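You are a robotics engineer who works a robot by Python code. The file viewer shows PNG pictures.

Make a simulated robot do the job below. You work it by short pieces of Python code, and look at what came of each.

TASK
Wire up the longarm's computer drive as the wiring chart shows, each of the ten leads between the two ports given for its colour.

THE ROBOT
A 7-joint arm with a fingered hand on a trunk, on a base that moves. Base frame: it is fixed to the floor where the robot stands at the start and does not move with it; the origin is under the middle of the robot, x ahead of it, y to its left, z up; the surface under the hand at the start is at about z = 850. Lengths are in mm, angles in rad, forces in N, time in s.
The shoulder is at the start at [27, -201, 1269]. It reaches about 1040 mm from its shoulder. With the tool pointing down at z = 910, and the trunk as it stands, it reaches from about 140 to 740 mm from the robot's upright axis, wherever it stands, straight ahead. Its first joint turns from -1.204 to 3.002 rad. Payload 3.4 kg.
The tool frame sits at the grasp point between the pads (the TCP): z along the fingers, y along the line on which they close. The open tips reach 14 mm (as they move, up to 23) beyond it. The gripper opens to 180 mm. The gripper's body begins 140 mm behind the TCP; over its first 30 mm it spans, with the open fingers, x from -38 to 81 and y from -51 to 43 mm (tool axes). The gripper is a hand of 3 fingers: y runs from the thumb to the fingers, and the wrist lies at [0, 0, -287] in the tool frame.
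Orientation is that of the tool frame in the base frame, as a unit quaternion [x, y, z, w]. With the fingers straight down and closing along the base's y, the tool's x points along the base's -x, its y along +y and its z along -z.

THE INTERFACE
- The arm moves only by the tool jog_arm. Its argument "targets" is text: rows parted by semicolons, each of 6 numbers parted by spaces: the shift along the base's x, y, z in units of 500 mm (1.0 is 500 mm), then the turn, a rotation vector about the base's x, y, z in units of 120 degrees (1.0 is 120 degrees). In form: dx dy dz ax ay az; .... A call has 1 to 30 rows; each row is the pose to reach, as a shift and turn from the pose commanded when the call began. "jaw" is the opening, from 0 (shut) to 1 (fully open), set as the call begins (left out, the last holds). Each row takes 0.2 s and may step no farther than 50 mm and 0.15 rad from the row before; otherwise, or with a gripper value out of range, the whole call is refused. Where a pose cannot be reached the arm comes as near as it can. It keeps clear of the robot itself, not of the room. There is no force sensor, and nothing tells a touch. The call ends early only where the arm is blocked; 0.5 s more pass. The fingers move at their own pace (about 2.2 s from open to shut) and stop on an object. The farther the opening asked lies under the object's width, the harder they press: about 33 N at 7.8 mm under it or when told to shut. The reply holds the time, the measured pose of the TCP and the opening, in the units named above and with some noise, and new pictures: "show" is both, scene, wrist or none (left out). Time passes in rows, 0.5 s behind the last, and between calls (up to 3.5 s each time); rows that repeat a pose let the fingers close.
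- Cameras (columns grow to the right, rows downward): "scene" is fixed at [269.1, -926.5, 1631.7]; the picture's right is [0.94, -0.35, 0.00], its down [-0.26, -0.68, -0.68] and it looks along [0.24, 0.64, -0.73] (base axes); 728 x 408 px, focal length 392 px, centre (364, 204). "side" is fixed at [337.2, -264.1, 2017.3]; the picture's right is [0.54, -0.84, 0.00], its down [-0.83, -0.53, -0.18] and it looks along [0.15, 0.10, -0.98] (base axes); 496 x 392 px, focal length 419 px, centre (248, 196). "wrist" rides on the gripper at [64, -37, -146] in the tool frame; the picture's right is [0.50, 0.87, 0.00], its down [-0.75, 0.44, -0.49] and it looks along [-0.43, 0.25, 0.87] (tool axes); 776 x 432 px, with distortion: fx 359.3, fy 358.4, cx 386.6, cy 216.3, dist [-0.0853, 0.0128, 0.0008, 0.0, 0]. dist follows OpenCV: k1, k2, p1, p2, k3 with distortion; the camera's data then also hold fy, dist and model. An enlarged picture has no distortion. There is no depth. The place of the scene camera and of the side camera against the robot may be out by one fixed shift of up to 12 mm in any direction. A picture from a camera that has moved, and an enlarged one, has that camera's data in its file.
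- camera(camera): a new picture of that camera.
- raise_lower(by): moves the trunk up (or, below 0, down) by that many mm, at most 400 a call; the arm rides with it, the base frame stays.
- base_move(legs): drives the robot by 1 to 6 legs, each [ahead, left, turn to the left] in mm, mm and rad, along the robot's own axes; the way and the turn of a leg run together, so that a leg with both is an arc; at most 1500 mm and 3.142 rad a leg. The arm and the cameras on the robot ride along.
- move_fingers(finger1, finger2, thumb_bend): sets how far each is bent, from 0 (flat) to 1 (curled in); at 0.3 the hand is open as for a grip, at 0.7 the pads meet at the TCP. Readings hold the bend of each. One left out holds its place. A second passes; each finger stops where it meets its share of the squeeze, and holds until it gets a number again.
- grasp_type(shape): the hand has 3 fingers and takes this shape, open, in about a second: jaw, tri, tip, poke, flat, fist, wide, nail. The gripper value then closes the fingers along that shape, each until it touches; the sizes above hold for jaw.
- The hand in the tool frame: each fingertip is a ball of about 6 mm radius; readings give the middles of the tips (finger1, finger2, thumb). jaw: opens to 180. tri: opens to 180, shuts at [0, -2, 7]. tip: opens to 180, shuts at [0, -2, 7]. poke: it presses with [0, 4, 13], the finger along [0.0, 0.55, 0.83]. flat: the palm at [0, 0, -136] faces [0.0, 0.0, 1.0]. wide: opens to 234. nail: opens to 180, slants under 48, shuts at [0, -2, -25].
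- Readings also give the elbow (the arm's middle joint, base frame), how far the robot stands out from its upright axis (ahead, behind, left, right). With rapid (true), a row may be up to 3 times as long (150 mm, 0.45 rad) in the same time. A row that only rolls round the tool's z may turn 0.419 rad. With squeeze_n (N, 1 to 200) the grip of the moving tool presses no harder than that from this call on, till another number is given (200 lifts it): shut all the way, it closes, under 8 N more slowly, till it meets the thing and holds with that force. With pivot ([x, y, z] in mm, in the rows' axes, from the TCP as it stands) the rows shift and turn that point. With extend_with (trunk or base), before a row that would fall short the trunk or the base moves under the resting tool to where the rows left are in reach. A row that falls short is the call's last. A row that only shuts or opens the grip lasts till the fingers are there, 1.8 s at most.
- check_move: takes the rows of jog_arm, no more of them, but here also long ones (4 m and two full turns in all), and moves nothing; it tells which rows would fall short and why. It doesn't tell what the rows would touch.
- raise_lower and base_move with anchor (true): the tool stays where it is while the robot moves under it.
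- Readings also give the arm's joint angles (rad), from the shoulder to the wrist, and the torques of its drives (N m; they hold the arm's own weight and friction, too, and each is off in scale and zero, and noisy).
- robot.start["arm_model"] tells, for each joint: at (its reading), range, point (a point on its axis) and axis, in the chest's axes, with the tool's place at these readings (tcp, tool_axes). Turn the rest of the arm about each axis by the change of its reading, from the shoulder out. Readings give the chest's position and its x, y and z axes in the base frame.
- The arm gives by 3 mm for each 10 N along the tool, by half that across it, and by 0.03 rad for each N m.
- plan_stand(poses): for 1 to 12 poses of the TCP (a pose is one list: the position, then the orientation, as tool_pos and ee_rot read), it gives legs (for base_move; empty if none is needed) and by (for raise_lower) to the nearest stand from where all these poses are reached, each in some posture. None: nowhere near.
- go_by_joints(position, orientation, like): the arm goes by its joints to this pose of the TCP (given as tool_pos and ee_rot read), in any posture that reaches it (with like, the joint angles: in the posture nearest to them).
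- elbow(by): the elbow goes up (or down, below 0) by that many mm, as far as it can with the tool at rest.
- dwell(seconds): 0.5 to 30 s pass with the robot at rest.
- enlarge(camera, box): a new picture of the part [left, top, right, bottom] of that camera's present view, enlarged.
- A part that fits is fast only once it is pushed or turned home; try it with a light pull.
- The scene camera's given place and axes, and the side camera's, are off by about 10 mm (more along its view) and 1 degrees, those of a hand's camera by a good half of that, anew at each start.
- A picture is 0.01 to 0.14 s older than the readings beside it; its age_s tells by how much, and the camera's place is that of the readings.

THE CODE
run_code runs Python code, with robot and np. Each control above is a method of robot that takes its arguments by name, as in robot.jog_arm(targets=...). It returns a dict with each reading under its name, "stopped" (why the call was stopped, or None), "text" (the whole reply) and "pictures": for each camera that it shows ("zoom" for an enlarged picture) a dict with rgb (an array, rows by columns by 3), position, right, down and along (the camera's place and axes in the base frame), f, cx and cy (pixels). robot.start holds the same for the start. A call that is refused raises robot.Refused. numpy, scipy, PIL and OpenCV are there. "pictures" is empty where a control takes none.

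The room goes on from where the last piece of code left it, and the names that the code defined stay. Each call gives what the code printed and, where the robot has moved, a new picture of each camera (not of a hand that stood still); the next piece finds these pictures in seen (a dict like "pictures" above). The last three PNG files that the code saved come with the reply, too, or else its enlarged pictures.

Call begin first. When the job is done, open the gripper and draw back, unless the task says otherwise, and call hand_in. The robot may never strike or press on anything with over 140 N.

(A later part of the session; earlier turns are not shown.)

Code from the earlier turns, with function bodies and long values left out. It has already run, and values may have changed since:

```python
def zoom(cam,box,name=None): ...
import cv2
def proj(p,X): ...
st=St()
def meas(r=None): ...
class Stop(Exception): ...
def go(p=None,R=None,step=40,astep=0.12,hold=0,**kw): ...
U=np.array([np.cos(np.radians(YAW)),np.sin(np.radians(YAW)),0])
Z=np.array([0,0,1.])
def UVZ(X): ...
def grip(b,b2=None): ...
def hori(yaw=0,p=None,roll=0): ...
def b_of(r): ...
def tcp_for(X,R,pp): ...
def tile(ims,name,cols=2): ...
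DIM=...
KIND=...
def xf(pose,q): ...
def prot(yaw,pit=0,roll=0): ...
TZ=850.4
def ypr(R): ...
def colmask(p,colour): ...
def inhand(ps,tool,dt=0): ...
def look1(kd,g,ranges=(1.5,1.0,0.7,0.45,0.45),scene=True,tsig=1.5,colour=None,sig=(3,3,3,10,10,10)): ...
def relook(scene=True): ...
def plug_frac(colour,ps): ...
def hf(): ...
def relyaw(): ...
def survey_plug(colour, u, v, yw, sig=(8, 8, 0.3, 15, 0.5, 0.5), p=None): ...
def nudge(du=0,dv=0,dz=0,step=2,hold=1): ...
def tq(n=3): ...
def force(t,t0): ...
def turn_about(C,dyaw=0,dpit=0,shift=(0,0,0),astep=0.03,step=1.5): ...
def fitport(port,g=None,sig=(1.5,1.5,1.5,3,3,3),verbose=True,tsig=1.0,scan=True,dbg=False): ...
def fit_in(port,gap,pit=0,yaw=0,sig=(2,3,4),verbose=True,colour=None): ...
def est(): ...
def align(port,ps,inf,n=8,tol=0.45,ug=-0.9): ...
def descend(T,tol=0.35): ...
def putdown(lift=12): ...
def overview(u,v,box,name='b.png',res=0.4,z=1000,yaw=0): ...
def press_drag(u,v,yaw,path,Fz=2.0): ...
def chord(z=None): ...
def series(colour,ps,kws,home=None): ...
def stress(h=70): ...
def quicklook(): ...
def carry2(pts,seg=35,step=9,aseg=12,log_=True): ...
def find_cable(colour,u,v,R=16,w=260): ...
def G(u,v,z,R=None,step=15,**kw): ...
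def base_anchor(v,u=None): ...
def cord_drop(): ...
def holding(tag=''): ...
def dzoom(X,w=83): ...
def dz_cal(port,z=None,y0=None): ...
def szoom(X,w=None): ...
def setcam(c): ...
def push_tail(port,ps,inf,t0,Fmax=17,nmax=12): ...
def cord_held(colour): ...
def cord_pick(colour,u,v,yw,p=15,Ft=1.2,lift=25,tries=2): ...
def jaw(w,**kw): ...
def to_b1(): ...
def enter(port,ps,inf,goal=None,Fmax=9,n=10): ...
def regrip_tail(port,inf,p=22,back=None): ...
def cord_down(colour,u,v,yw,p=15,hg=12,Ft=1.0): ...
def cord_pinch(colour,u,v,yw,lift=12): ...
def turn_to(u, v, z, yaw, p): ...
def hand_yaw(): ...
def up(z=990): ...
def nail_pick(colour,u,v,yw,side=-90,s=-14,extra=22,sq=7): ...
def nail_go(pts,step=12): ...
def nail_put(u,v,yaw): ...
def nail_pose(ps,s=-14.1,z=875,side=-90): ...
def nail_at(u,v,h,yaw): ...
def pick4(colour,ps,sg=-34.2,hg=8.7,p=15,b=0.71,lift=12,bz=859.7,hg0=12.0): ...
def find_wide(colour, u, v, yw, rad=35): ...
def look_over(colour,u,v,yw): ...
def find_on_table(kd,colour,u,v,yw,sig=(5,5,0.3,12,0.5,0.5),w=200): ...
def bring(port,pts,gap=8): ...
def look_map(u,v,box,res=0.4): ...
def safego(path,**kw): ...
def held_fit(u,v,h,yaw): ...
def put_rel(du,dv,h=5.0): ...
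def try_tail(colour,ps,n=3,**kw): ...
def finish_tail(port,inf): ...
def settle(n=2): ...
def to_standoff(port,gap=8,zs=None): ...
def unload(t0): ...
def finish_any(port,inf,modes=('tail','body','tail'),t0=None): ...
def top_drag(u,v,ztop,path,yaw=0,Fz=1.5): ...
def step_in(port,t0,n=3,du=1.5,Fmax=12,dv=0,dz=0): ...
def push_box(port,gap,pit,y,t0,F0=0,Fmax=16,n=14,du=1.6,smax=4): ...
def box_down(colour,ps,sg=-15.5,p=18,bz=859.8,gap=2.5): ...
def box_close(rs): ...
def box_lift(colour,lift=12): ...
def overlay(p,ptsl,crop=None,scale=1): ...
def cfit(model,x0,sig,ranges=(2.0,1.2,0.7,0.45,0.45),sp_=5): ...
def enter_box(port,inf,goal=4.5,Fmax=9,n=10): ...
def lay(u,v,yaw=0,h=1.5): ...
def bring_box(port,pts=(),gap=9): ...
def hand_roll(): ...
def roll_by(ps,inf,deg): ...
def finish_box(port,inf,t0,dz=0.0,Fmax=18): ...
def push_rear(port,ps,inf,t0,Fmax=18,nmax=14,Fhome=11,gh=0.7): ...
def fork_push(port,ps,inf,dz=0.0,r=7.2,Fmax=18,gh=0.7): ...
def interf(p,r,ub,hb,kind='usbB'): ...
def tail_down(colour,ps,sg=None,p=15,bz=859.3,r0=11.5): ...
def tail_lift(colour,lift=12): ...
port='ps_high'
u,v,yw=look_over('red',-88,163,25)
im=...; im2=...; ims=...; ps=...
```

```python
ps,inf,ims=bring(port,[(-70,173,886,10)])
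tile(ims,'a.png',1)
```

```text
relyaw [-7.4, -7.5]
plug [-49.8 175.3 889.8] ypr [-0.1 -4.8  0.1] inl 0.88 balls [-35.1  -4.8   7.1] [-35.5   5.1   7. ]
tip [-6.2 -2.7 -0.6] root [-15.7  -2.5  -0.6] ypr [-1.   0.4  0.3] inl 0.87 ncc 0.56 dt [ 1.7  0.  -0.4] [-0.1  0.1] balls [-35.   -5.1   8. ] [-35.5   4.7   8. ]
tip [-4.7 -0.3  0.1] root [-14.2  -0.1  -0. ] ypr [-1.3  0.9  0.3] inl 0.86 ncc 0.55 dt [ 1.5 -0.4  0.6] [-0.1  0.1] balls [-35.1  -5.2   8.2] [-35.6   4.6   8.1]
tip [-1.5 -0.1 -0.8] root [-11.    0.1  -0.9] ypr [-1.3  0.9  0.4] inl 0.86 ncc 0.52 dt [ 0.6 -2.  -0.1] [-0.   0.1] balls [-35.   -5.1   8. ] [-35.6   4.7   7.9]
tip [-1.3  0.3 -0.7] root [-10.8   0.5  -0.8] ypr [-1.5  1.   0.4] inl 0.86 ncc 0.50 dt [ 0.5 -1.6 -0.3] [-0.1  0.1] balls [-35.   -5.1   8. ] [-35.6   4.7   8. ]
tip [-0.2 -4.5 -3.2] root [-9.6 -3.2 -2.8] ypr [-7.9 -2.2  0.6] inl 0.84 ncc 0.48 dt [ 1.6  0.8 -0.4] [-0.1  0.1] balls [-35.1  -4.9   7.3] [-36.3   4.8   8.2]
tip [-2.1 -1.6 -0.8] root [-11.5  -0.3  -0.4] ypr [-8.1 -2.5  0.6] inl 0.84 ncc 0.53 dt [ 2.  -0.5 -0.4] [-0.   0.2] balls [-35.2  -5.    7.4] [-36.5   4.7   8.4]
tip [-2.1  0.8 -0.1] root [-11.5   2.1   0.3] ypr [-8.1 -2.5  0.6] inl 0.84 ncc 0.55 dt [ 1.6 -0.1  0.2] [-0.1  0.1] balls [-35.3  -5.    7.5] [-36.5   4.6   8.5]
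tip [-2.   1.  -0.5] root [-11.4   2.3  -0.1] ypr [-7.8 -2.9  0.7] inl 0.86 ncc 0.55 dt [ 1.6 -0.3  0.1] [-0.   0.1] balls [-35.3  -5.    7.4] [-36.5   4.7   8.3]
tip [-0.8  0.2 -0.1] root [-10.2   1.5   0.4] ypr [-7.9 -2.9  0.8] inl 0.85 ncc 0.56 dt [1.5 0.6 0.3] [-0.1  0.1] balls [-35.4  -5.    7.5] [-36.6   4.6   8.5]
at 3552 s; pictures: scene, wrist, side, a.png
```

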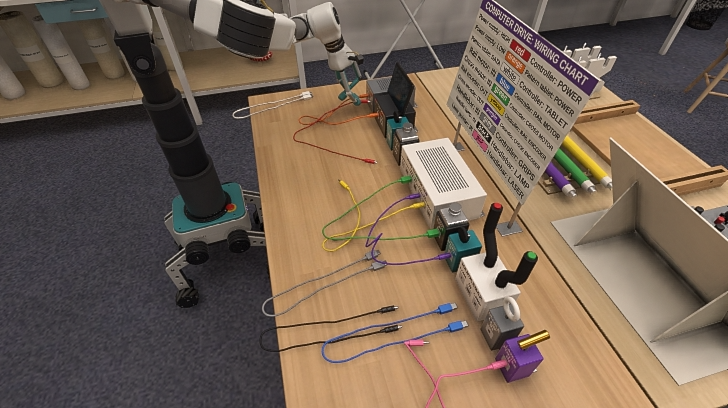

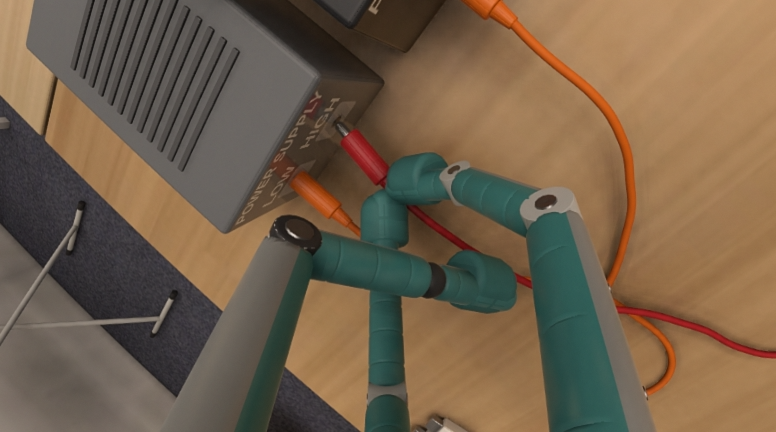

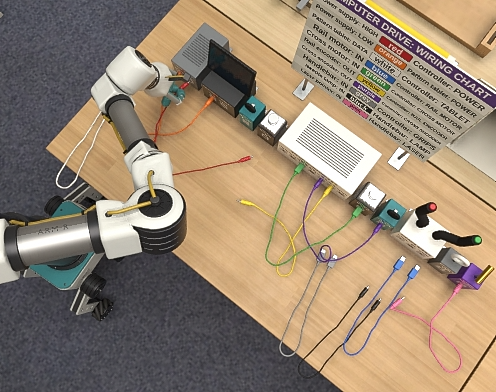

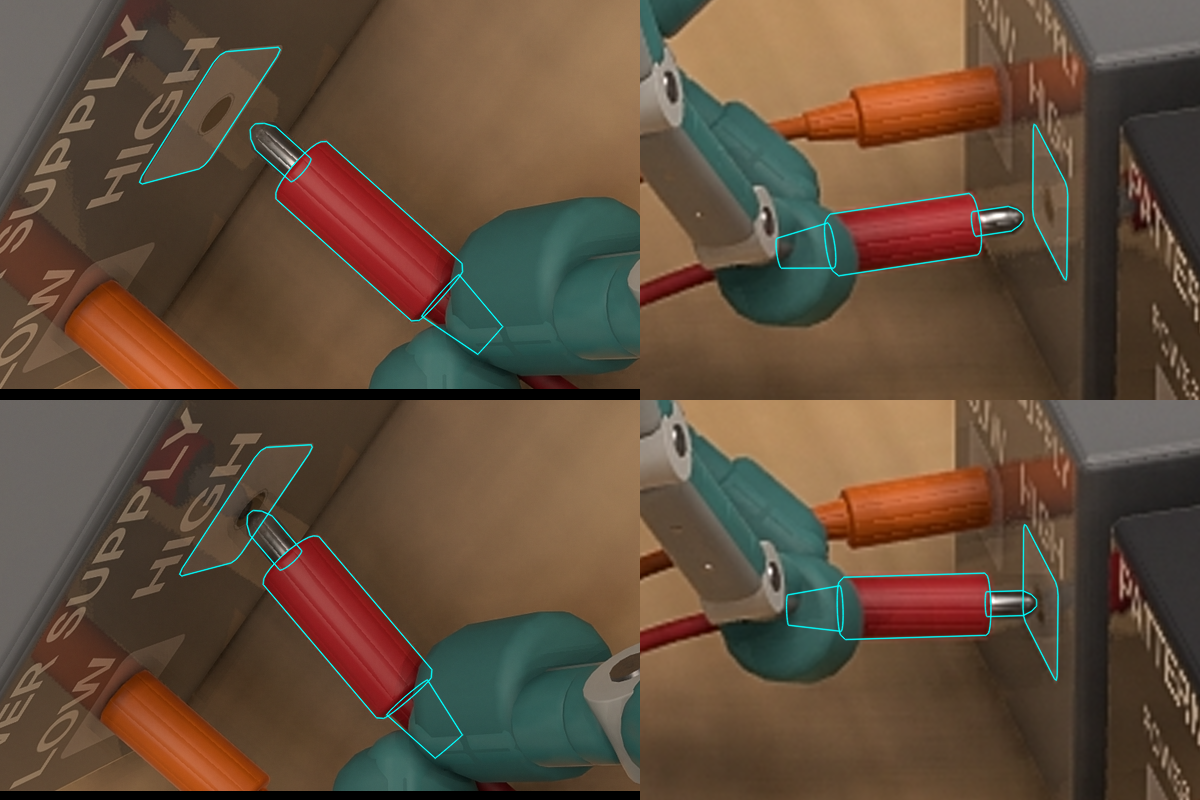

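```python
turn_about(xf(ps,[9.5,0,0])-inf['dt'],7.5,2.5,shift=(-2.5,0,0))
ps,inf,im=fitport(port); ps,inf,ims=align(port,ps,inf,ug=-1.4)
tile([im]+ims[-1:],'a.png',1)
```

```text
tip [-3.3 -6.4 -1.5] root [-12.7  -5.1  -0.8] ypr [-7.9 -4.4  0.6] inl 0.85 ncc 0.49 dt [ 2.4 -1.1  0.3] [-0.   0.1] balls [-35.6  -4.4   6.4] [-37.5   4.9   8. ]
tip [ -8.7 -11.2   0. ] root [-18.1  -9.9   0.6] ypr [-7.6 -3.7  0.6] inl 0.37 ncc 0.51 dt [ 1.5 -1.1  3.1] [-0.   0.1] balls [-29.3   4.2  10.8] [-34.1  14.8  11.2]
tip [-13.9   3.5  -1.4] root [-23.4   3.5  -1. ] ypr [-0.  -2.6  1.2] inl 0.63 ncc 0.58 dt [ 0.8 -0.6  1.7] [-0.1  0.1] balls [-24.3   1.6  10.5] [-29.1  12.2  10.7]
tip [-14.    2.1  -2.1] root [-23.5   1.9  -1.5] ypr [ 1.5 -3.5  1.3] inl 0.48 ncc 0.57 dt [ 0.2 -1.2  1.2] [-0.1  0.1] balls [-21.2   1.3  10.3] [-25.8  12.   10.4]
tip [-14.6  -0.2  -0.4] root [-24.1  -0.5   0.2] ypr [ 2.4 -3.7  1.4] inl 0.55 ncc 0.56 dt [ 0.2 -0.3  1.1] [-0.1  0.1] balls [-18.3   1.6  10.8] [-22.7  12.4  10.9]
tip [-13.6   0.3   0.3] root [-23.1   0.    0.9] ypr [ 1.6 -3.2  1.3] inl 0.38 ncc 0.54 dt [ 1.5 -1.1  1.5] [-0.1  0.1] balls [-15.4   0.6  11.1] [-20.   11.3  11.2]
tip [-13.2  -0.1   1.1] root [-22.7  -0.6   1.3] ypr [ 3.2 -1.1  1.4] inl 0.59 ncc 0.49 dt [ 0.6 -2.3  0.5] [-0.1  0.1] balls [-12.8   0.9  11.8] [-17.   11.8  12. ]
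tip [-12.2   1.    0.1] root [-21.7   0.8  -0.1] ypr [1.4 1.1 1.4] inl 0.58 ncc 0.50 dt [ 0.8 -1.8  0.5] [-0.1  0.1] balls [-10.5  -0.5  11.9] [-15.   10.2  12.4]
tip [-10.4  -0.1  -0.3] root [-19.9  -0.3  -0.6] ypr [0.8 2.3 1.6] inl 0.62 ncc 0.48 dt [ 0.3 -0.4  0.6] [-0.1  0.1] balls [-9.9 -0.5 12. ] [-14.5  10.2  12.5]
at 3564 s; pictures: scene, wrist, side, a.png
```

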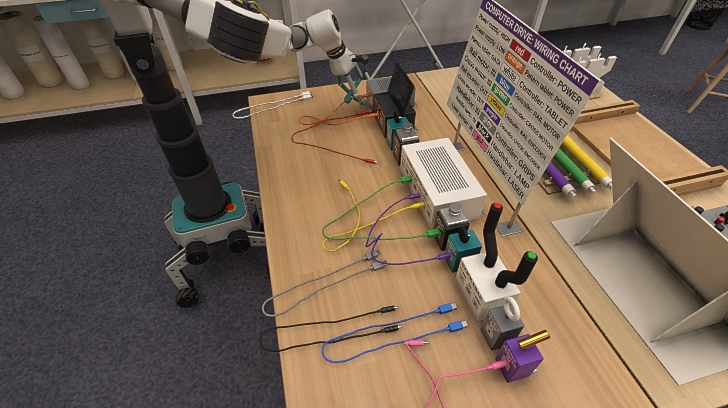

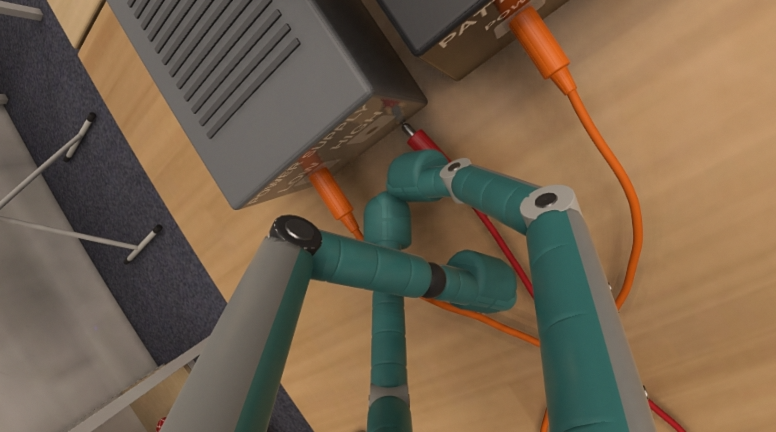

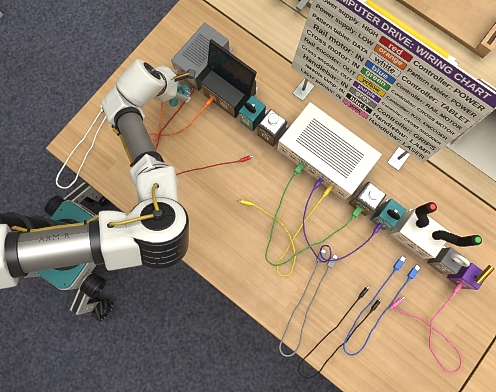

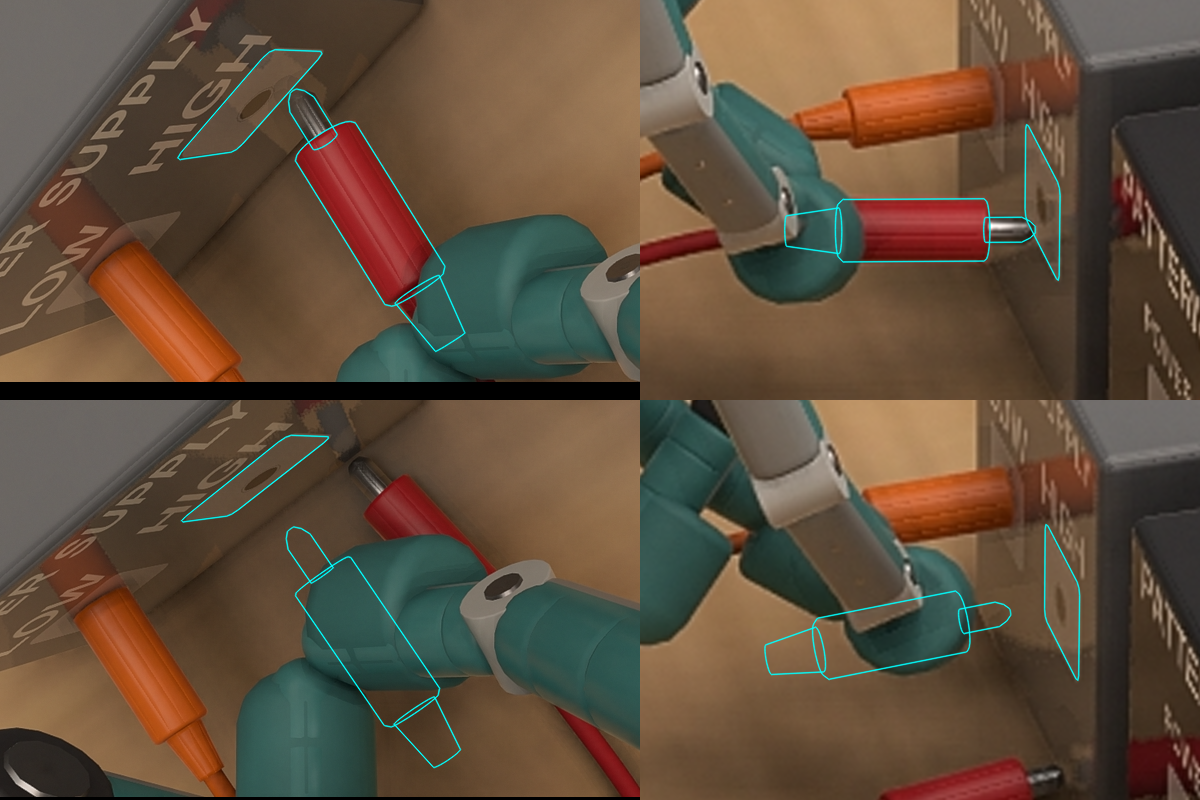

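```python
if '_fitport0' not in globals(): _fitport0=fitport
def fitport(port,g=None,**kw):
    ps,inf,im=_fitport0(port,g,**kw); w=st.wv; m=np.zeros(w['rgb'].shape[:2],np.uint8)
    cv2.fillConvexPoly(m,cv2.convexHull(proj(w,inf['pts'][0]).astype(np.int32)),1); m=(m>0)&(w['teal']<.5)
    fr=float(colmask(w,st.colour)[m].mean()) if m.sum()>500 else 0.
    if fr<0.5: tile([im],'a.png',1); print('LOST frac %.2f'%fr); raise Stop('grip')
    return ps,inf,im
go(st.p+Z*12-U*25,step=8); grip(b_of(25)); go(st.p+Z*25-U*10,hori(0,18),step=10,hold=1)
ps_,inf_,im=fit_in('ps_low',0.3,0,0,colour='orange')
u,v,yw=look_over('red',-14,163,0); print(u,v,yw); tile([im],'a.png',1)
```

```text
gap -0.0 depth 9.5 yaw 0.6 pit -0.0 roll 0.0 off [-1.  -0.4] inl 0.90 ncc 0.72 score 772 dt [ 1.  -0.3  0.3] balls [-78.5 -57.5  44.8] [-78.  -11.7  44.9]
blobs [[3.0, -11.0, 167.0, 10.0]]
-11.454335522195736 166.84346483851886 9.985099972710099
at 3570 s; pictures: scene, wrist, side, a.png
```

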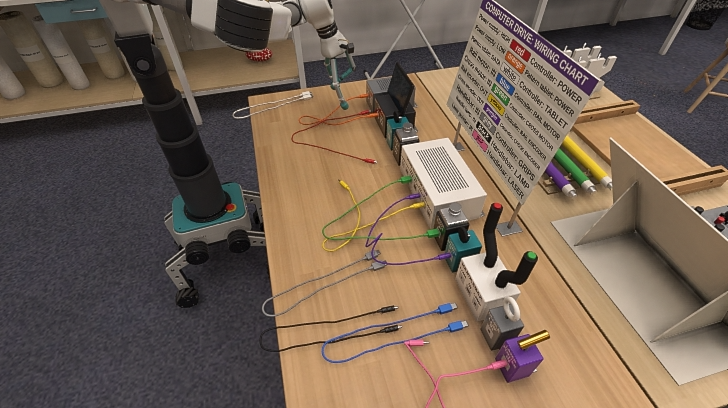

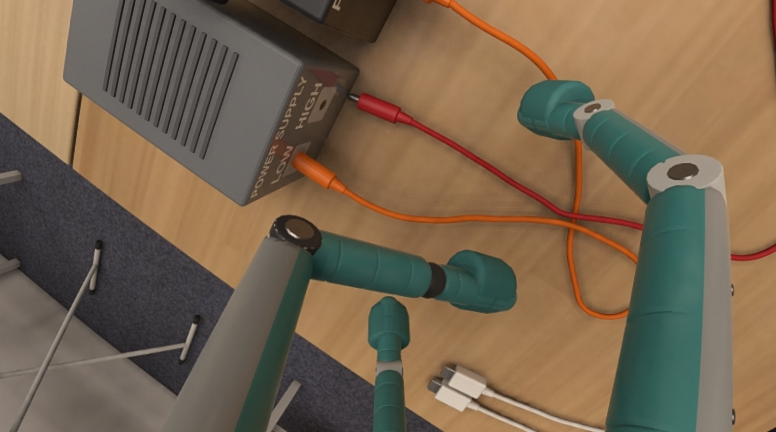

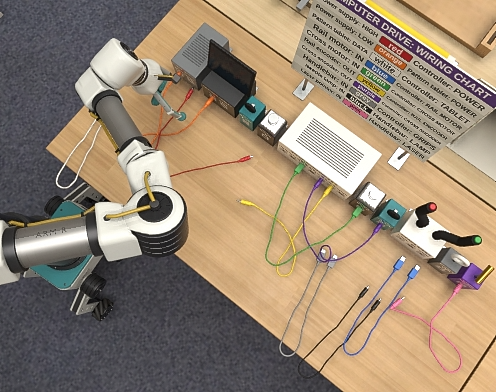

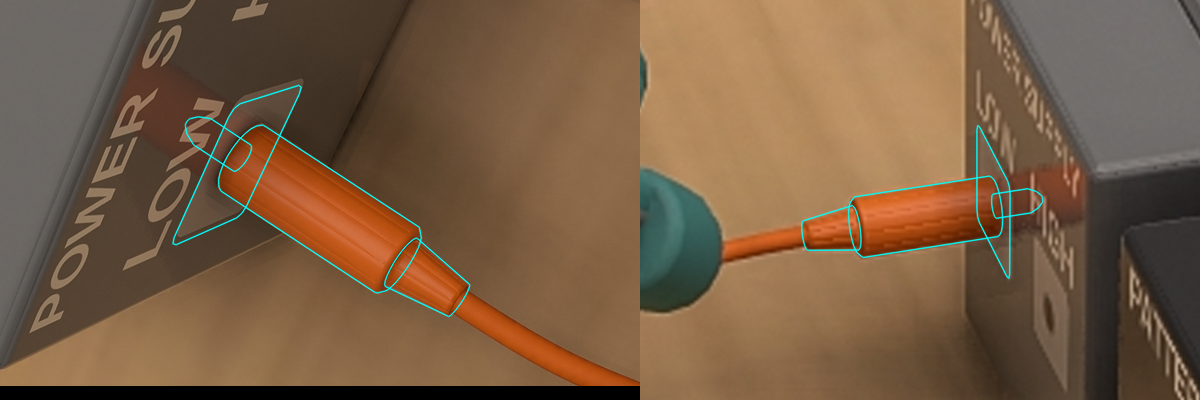

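```python
grip(b_of(21))
ps,im=find_on_table('barrel','red',u,v,yw,sig=(4,4,.3,8,.5,.5))
ps=box_down('red',ps,sg=-19,p=18,bz=859.6)
box_close([9.5]); st.dbg.append(zoom('wrist',[300,135,480,236])); nudge(-6,0,0.3,step=2); grip(0.71); print(st.last['fingertips'][:2]); st.dbg.append(zoom('wrist',[300,135,480,236]))
nudge(-5,0,1,step=3)
ps,ims=box_lift('red')
tile(st.dbg[1:]+ims,'a.png',2)
```

```text
red at [-11.5 167.  856.1] yaw 10.4 inl 0.81 score 413
red at [-11.3 167.6 856.4] yaw 10.1 inl 0.77 score 363
red at [-12.4 167.2 856.1] yaw 9.9 inl 0.76 score 357
  balls [[-20.7, -14.9, 2.8], [-20.0, 15.3, 2.9]] mid [-20.4   0.2   2.8] dyaw -0.2 bz 859.8
  r 9.5 [[9.7, 4.8, 6.3], [-9.9, 4.5, 7.1]]
[[8.6, -0.2, 8.6], [-8.8, 0.0, 7.9]]
plug [-17.2 169.2 868.2] ypr [12.1 -0.5  0. ] inl 0.70 balls [-18.5  -8.2   8.9] [-19.1   7.    7.8]
frac 0.89 relyaw 1.8 [[7.6, 0.8, 7.4], [-7.5, 2.2, 8.1]]
at 3589 s; pictures: scene, wrist, side, a.png
```

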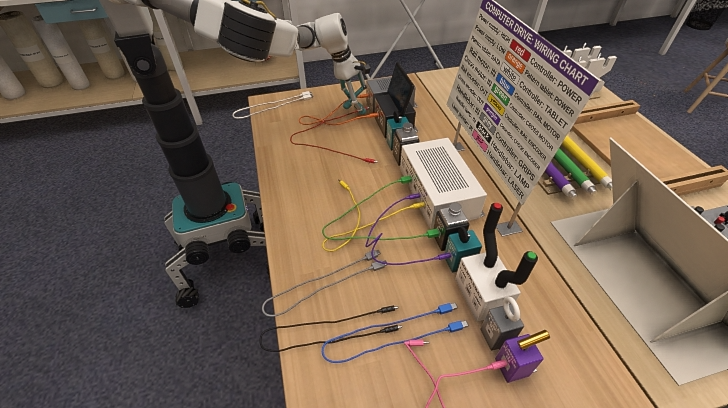

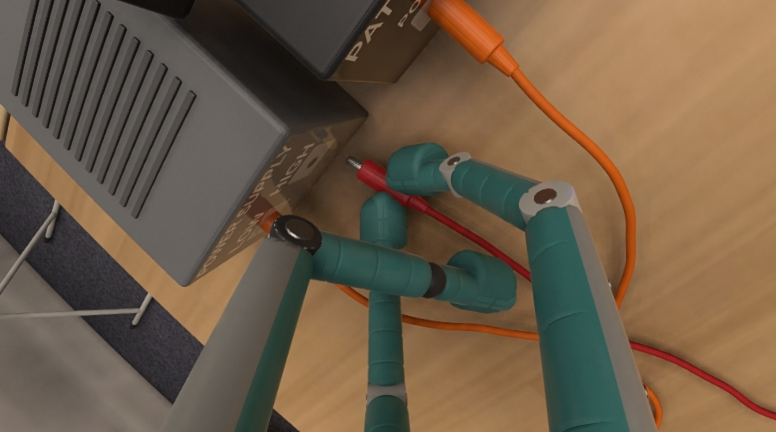

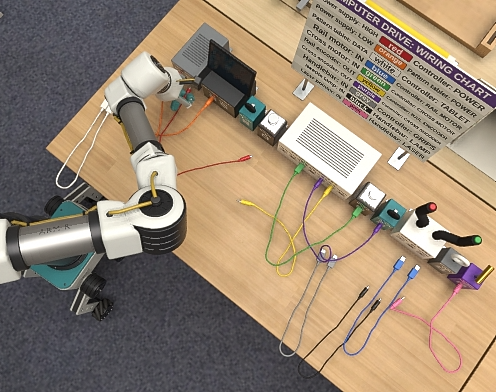

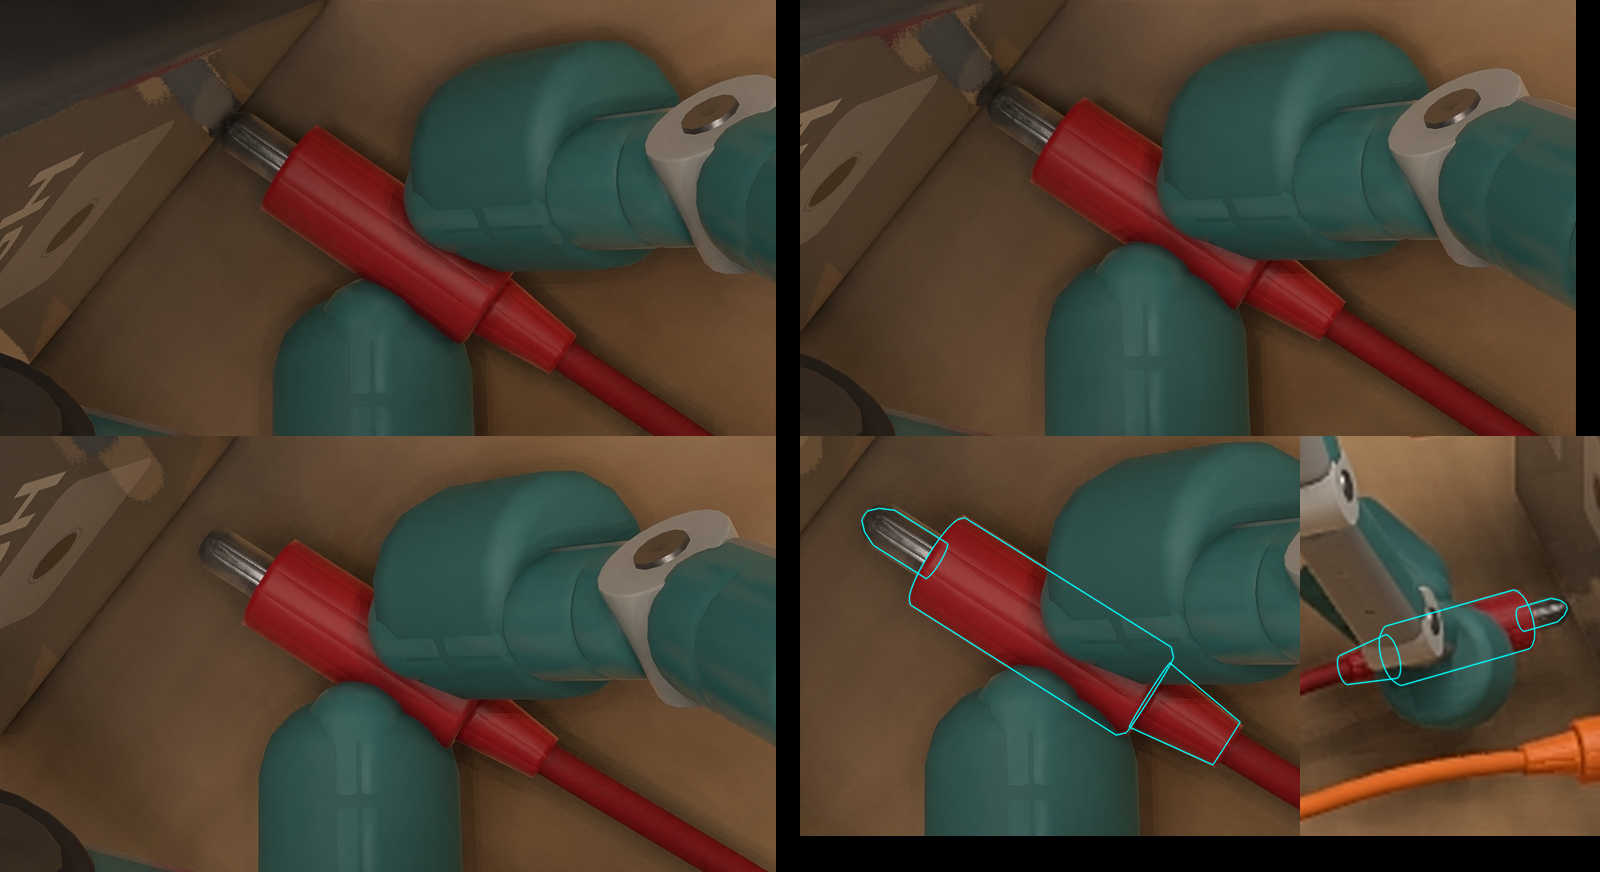

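```python
carry2([(-20,172,880,8),(-20,175,889,2)],seg=12,step=4,aseg=4)
ps,im=relook()
ps,inf,im=fitport(port); ps,inf,ims=align(port,ps,inf,ug=-1.4)
tile([im]+ims[-1:],'a.png',1)
```

```text
relyaw [1.7, 1.6, 1.6, 1.6]
plug [-19.7 174.  891.4] ypr [0.9 4.4 0.4] inl 0.61 balls [-17.6  -8.4   9.5] [-18.6   6.7   8.5]
tip [-9.5 -1.5  1.6] root [-19.   -1.7   1.1] ypr [1.5 3.  0.4] inl 0.64 ncc 0.50 dt [ 0.3 -0.4 -0.7] [-0.   0.1] balls [-17.8  -8.3   9.4] [-18.6   6.8   8.3]
tip [-9.7 -0.   0.2] root [-19.2  -0.1   0.1] ypr [0.5 0.1 0.2] inl 0.62 ncc 0.51 dt [1.6 0.5 0.2] [-0.1  0.1] balls [-18.   -8.2   9.3] [-18.7   6.9   8.2]
tip [-6.6 -0.5 -0.3] root [-16.1  -0.7  -0.2] ypr [ 1.  -0.6  0.1] inl 0.64 ncc 0.45 dt [ 2.3 -0.5 -0.3] [-0.1  0.1] balls [-18.1  -8.2   9.3] [-18.7   6.9   8.2]
tip [-3.4 -0.1  0.2] root [-12.9  -0.3   0.3] ypr [ 1.3 -0.9  0.2] inl 0.60 ncc 0.41 dt [ 0.7 -0.9  0.4] [-0.   0.1] balls [-18.2  -8.    9. ] [-18.7   7.1   7.9]
tip [-1.8  0.1 -0.9] root [-11.3  -0.   -0.9] ypr [ 1.1 -0.1  0.1] inl 0.61 ncc 0.40 dt [ 1.4 -0.4  0.2] [-0.   0.2] balls [-18.1  -8.1   9.2] [-18.7   7.    8.2]
tip [-1.6 -0.  -0.5] root [-11.1  -0.2  -0.6] ypr [1.  0.  0.1] inl 0.61 ncc 0.40 dt [ 1.4 -0.4  0.4] [0.  0.2] balls [-18.1  -8.1   9.2] [-18.6   7.    8.1]
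tip [-1.6 -0.8  0.9] root [-11.1  -0.9   0.8] ypr [0.6 0.6 0.1] inl 0.62 ncc 0.40 dt [ 1.6 -1.1 -0.8] [-0.   0.2] balls [-17.9  -8.3   9.6] [-18.6   6.8   8.6]
tip [-0.8  0.6 -0.4] root [-10.3   0.5  -0.5] ypr [0.8 0.3 0.1] inl 0.61 ncc 0.38 dt [1.2 0.1 0.2] [-0.   0.2] balls [-18.   -8.3   9.6] [-18.7   6.9   8.5]
tip [-1.1  0.7 -0.3] root [-10.6   0.7  -0.7] ypr [0.1 2.1 0.1] inl 0.64 ncc 0.39 dt [ 0.7 -1.2  0.1] [-0.   0.2] balls [-17.8  -8.5  10. ] [-18.6   6.7   8.9]
at 3599 s; pictures: scene, wrist, side, a.png
```

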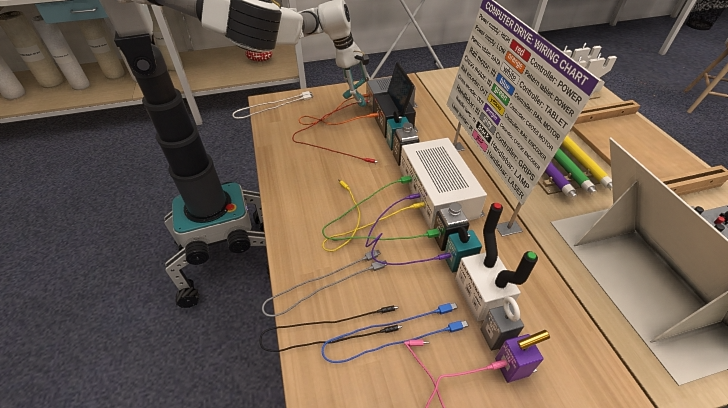

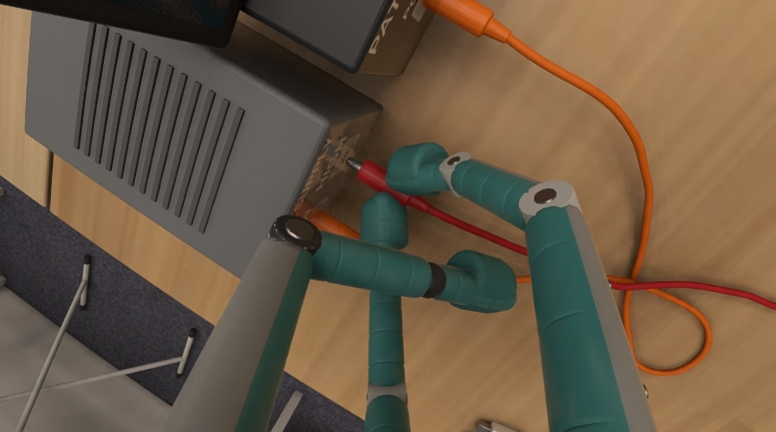

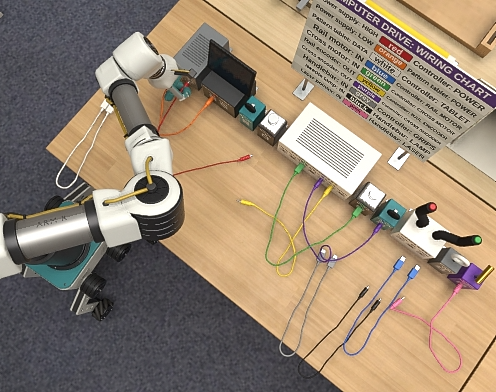

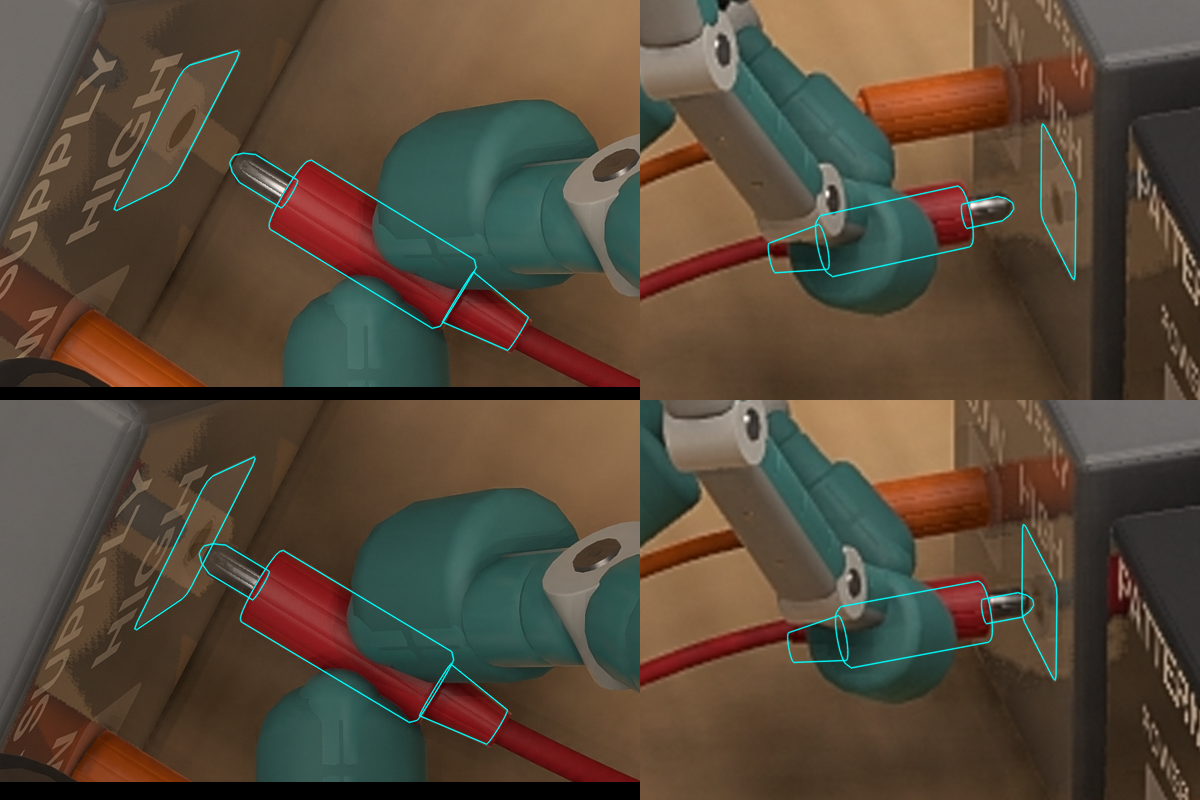

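```python
nudge(0,-1.1,0,step=1); ps,inf,im=fitport(port,sig=(1,1,1,2,2,2))
inf['tip']=inf['tip']+np.array([0,0.7,0.2])
t0=tq(3); st.t0=t0; ims=[im]
for k in range(4):
    t=inf['tip']
    if t[0]>1.3: break
    c=0.5 if t[0]<0.3 else 0; nudge(1.3,-c*t[1],-c*t[2],step=1); F=force(tq(2),t0)
    ps,inf,im=fitport(port,sig=(1.5,.7,.7,2,2,2)); inf['tip']=inf['tip']+np.array([0,0.7,0.2]); print('     F',F.round(1),st.last['fingertips'][:2]); ims.append(im)
    if F[0]>2.5 and inf['tip'][0]<1.0: break
tile(ims[:1]+ims[-1:],'a.png',1)
```

```text
tip [-1.5 -1.3  1.4] root [-11.   -1.5   1.4] ypr [0.9 0.4 0.1] inl 0.63 ncc 0.40 dt [ 2.  -0.7  0.7] [-0.   0.2] balls [-18.   -8.1   9.2] [-18.6   7.    8.2]
tip [-1.3 -1.3 -0.1] root [-10.8  -1.5   0. ] ypr [ 1.2 -0.6  0.1] inl 0.67 ncc 0.39 dt [ 2.2 -0.5 -0.2] [-0.   0.2] balls [-18.1  -8.1   9.2] [-18.6   7.    8.1]
     F [ 0.1 -0.   0.3] [[7.6, 0.8, 7.4], [-7.5, 2.2, 8.1]]
tip [ 0.6 -0.4 -0.8] root [-8.9 -0.8 -0.6] ypr [ 2.4 -0.8  0.1] inl 0.65 ncc 0.33 dt [ 1.6 -1.  -0.4] [-0.   0.2] balls [-18.1  -7.9   9.2] [-18.3   7.2   8.2]
     F [0.2 0.4 0.2] [[7.6, 0.8, 7.4], [-7.5, 2.2, 8.1]]
tip [ 0.8 -0.1 -1.5] root [-8.7 -0.5 -1.3] ypr [ 2.5 -1.2  0.1] inl 0.70 ncc 0.33 dt [ 1.7 -0.8 -0.4] [-0.   0.2] balls [-18.7  -8.8   8.4] [-18.2   7.3   8.3]
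     F [ 0.8  0.7 -0.3] [[8.6, 1.7, 8.1], [-7.5, 2.2, 8.1]]
tip [ 1.2 -0.3 -1. ] root [-8.3 -0.7 -0.8] ypr [ 2.4 -1.4  0. ] inl 0.68 ncc 0.28 dt [ 2.1 -0.3 -0.2] [-0.1  0.2] balls [-18.1  -8.8   8.8] [-18.1   6.7   9.3]
     F [ 1.5  0.3 -0. ] [[8.6, 1.7, 8.1], [-6.8, 2.5, 7.4]]
at 3605 s; pictures: scene, wrist, side, a.png
```

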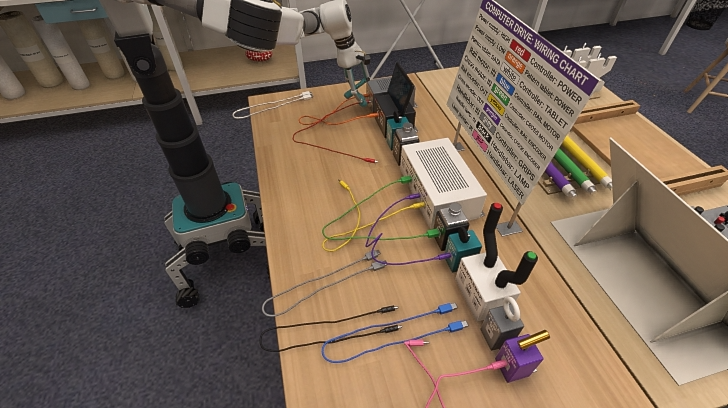

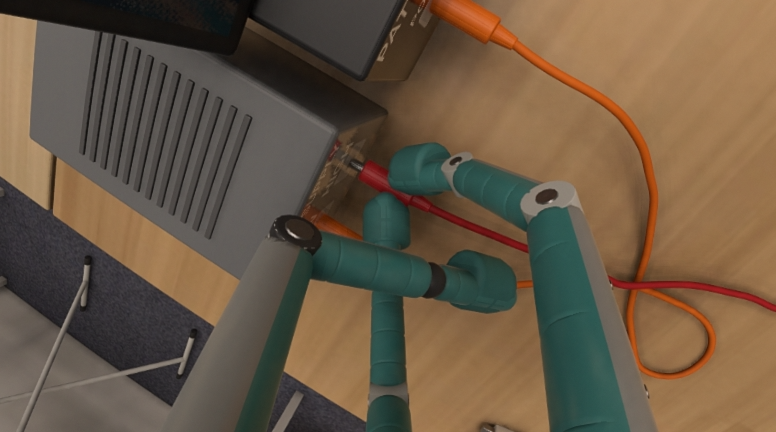

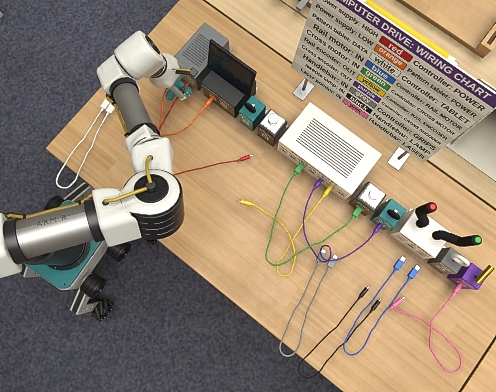

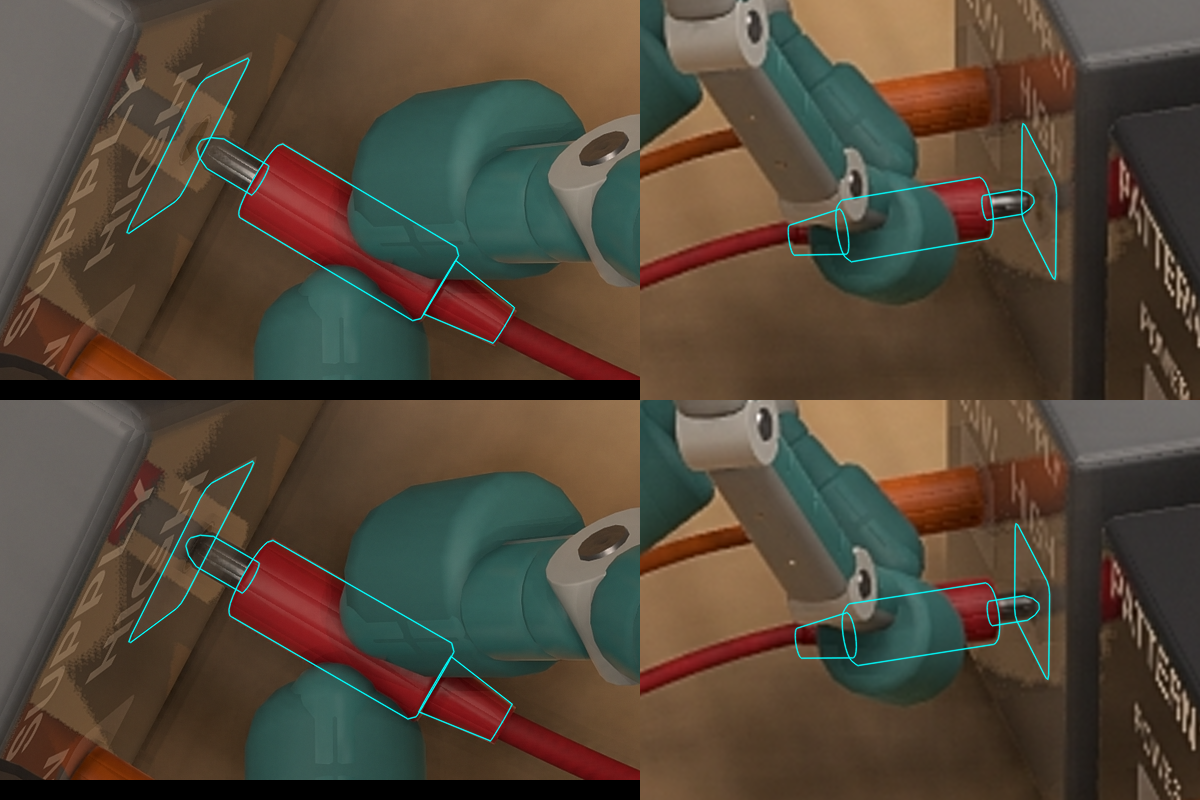

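```python
inf['tip'][0]=1.35
ps,inf,ims,t1=enter(port,ps,inf,goal=3.8,Fmax=6.5)
tile(ims[-2:],'a.png',1)
```

```text
gap 8.7 depth 0.8 yaw 4.9 pit 4.7 roll -0.0 off [-0.1 -0.2] inl 0.65 ncc 0.30 score 175 dt [-0.3 -0.2  0. ] balls [-17.9  -7.2   9.2] [-15.5   8.2  10.2]
     F [ 0.4 -0.9  0.1] [[9.2, 3.4, 8.8], [-6.4, 2.5, 7.8]]
gap 8.6 depth 0.9 yaw 1.8 pit 3.8 roll -0.0 off [-0.1 -0.2] inl 0.66 ncc 0.27 score 184 dt [-0.2  0.2 -0. ] balls [-16.8  -9.2   8.7] [-16.5   6.8   9.7]
     F [ 1.9  0.9 -0.2] [[10.6, 3.1, 9.1], [-5.4, 3.4, 8.0]]
gap 7.3 depth 2.2 yaw -0.0 pit 4.0 roll -0.0 off [-0.1 -0.1] inl 0.63 ncc 0.29 score 183 dt [-0.1 -0.4 -0.2] balls [-16.6  -8.6   9.5] [-16.7   6.8   9.6]
     F [ 3.5  1.1 -1.4] [[9.8, 3.7, 8.0], [-5.6, 4.1, 7.8]]
gap 6.0 depth 3.5 yaw 0.6 pit 3.1 roll -0.0 off [-1.  -0.4] inl 0.62 ncc 0.34 score 177 dt [ 1.  -1.2  0.2] balls [-16.5  -9.2   9.1] [-17.1   7.1   9.5]
     F [3.5 0.3 0.3] [[10.2, 4.0, 8.9], [-6.1, 5.1, 8.2]]
gap 5.4 depth 4.1 yaw -1.9 pit 3.7 roll -0.0 off [-0.9 -0.5] inl 0.62 ncc 0.32 score 171 dt [ 1.6 -0.4  0.9] balls [-15.6  -8.8   8. ] [-17.3   7.6   8.7]
     F [ 5.2  1.2 -0.2] [[9.8, 5.1, 9.3], [-6.6, 6.4, 8.3]]
at 3613 s; pictures: scene, wrist, side, a.png
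```

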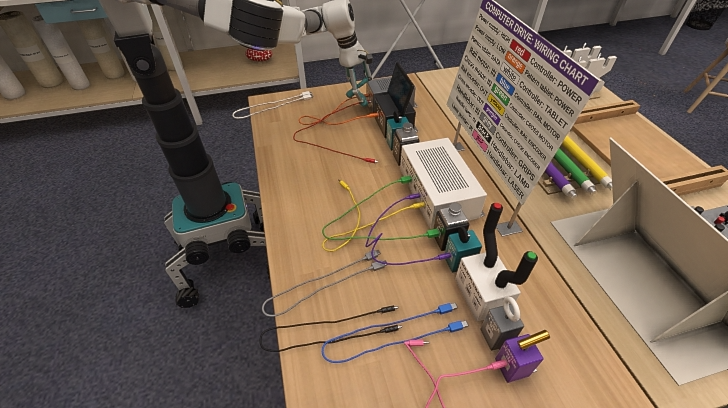

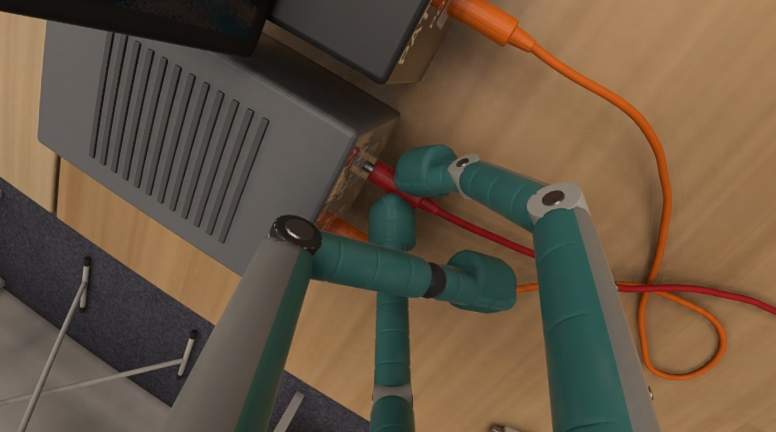

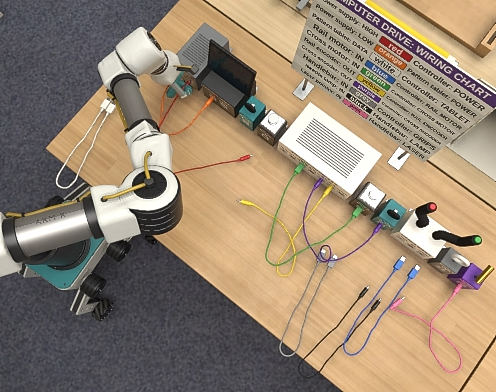

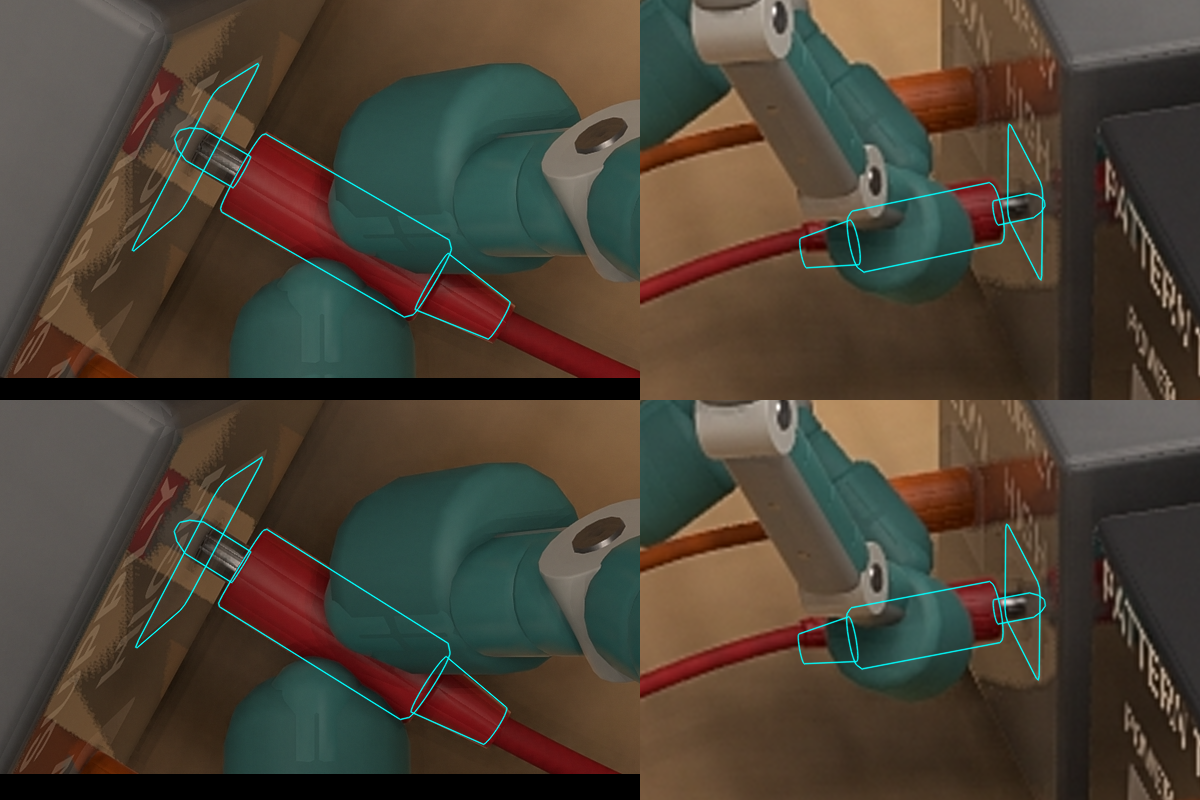

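```python
im=finish_any(port,inf,modes=('body','body'),t0=t0)
tile([im],'a.png',1)
```

```text
gap 5.4 depth 4.1 yaw -6.0 pit 4.3 roll -0.0 off [-0.6 -0. ] inl 0.78 ncc 0.33 score 265 dt [ 1.7 -1.4  0.5] balls [-18.4 -14.3  10.2] [-20.6  15.6   9.2]
gap 5.6 depth 3.9 yaw -5.0 pit 1.7 roll -0.0 off [-0.6 -0.1] inl 0.86 ncc 0.45 score 590 dt [ 0.4 -0.1  0.3] balls [-25.1 -17.    1.4] [-24.8  12.9   0. ]
gap 5.6 depth 3.9 yaw -5.0 pit 1.8 roll -0.0 off [-0.6 -0.1] inl 0.86 ncc 0.44 score 577 dt [ 1.6 -0.7 -0.2] balls [-24.5 -15.1   0.7] [-24.1  14.8  -0.7]
  residual [ 0.3 -0.1  0.1]
  closed [[8.5, 2.1, 8.8], [-9.3, 2.1, 8.2]] [ 4.6 -0.1  0.2]
gap 5.4 depth 4.1 yaw -4.9 pit -0.1 roll -0.0 off [-0.4 -0. ] inl 0.84 ncc 0.43 score 430 dt [ 0.2 -1.2 -0.5] balls [-20.   -8.8   0.3] [-20.2   9.    0.9]
gap 5.4 depth 4.1 yaw -3.3 pit 1.1 roll -0.0 off [-0.4 -0.2] inl 0.83 ncc 0.44 score 410 dt [2.2 0.  1. ] balls [-20.8  -8.9  -0.2] [-21.    9.2   0.2]
     F [ 4.4 -0.6  0.4] [[8.8, 4.1, 8.5], [-9.3, 4.6, 7.9]]
gap 5.1 depth 4.4 yaw 0.1 pit 3.0 roll -0.0 off [-0.6 -0.2] inl 0.81 ncc 0.45 score 388 dt [ 1.4 -0.6  0.3] balls [-20.9  -9.1   0.8] [-20.8   8.4   0.6]
     F [ 4.9 -1.3  1. ] [[8.8, 4.1, 8.5], [-8.7, 5.4, 8.1]]
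gap 4.8 depth 4.7 yaw 1.1 pit 0.4 roll -0.0 off [-0.6 -0.1] inl 0.79 ncc 0.44 score 378 dt [ 1.1 -0.8 -0.4] balls [-20.8 -10.    2.5] [-20.2   8.3   1.2]
     F [ 5.8 -0.1  1. ] [[10.3, 3.9, 7.2], [-8.0, 5.7, 7.8]]
gap 4.5 depth 5.0 yaw 1.9 pit -1.6 roll -0.0 off [-0.7 -0.1] inl 0.79 ncc 0.39 score 360 dt [ 1.1 -0.6  0.3] balls [-19.8  -9.8   2. ] [-19.9   8.5   0.8]
     F [8.8 0.4 0.5] [[10.3, 4.6, 8.1], [-7.8, 7.2, 8.3]]
gap 4.3 depth 5.2 yaw 0.1 pit 0.1 roll -0.0 off [-0.6 -0.1] inl 0.81 ncc 0.39 score 360 dt [ 1.  -0.4  1.1] balls [-20.8 -10.1   2.1] [-19.1   8.7   2.1]
     F [11.   1.   0.1] [[11.0, 7.2, 7.7], [-7.9, 7.2, 7.6]]
gap 3.9 depth 5.6 yaw 0.3 pit 2.0 roll -0.0 off [-0.7 -0.1] inl 0.78 ncc 0.38 score 343 dt [1.  0.5 0.9] balls [-20.3  -9.8   2.5] [-19.9   8.9   1.3]
     F [12.4  0.7 -0.3] [[10.8, 7.7, 7.3], [-7.9, 9.4, 7.9]]
gap -0.3 depth 9.8 yaw -1.0 pit 0.0 roll -0.0 off [-0.7 -0.1] inl 0.82 ncc 0.33 score 353 dt [ 0.8 -0.4  0.4] balls [-20.3 -10.1   3. ] [-20.2   8.6   1.8]
     F [9.2 0.2 1.6] [[10.8, 7.7, 7.3], [-7.9, 9.4, 7.9]]
gap -2.3 depth 11.8 yaw -0.5 pit 1.6 roll 0.0 off [-0.2 -0.2] inl 0.83 ncc 0.28 score 347 dt [0.1 1.7 0.1] balls [-22.   -9.7   2.3] [-22.5   8.6   0.3]
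     F [13.   0.5 -0.3] [[10.8, 7.7, 7.3], [-7.4, 10.2, 8.3]]
  pull [-3.2  1.   3. ]
gap -0.1 depth 9.6 yaw -0.1 pit -1.3 roll -0.0 off [-0.8 -0.1] inl 0.91 ncc 0.51 score 658 dt [1.  0.4 0.2] balls [-47.4 -14.1  23.5] [-47.9  17.2  22.5]
at 3642 s; pictures: scene, wrist, side, a.png
```

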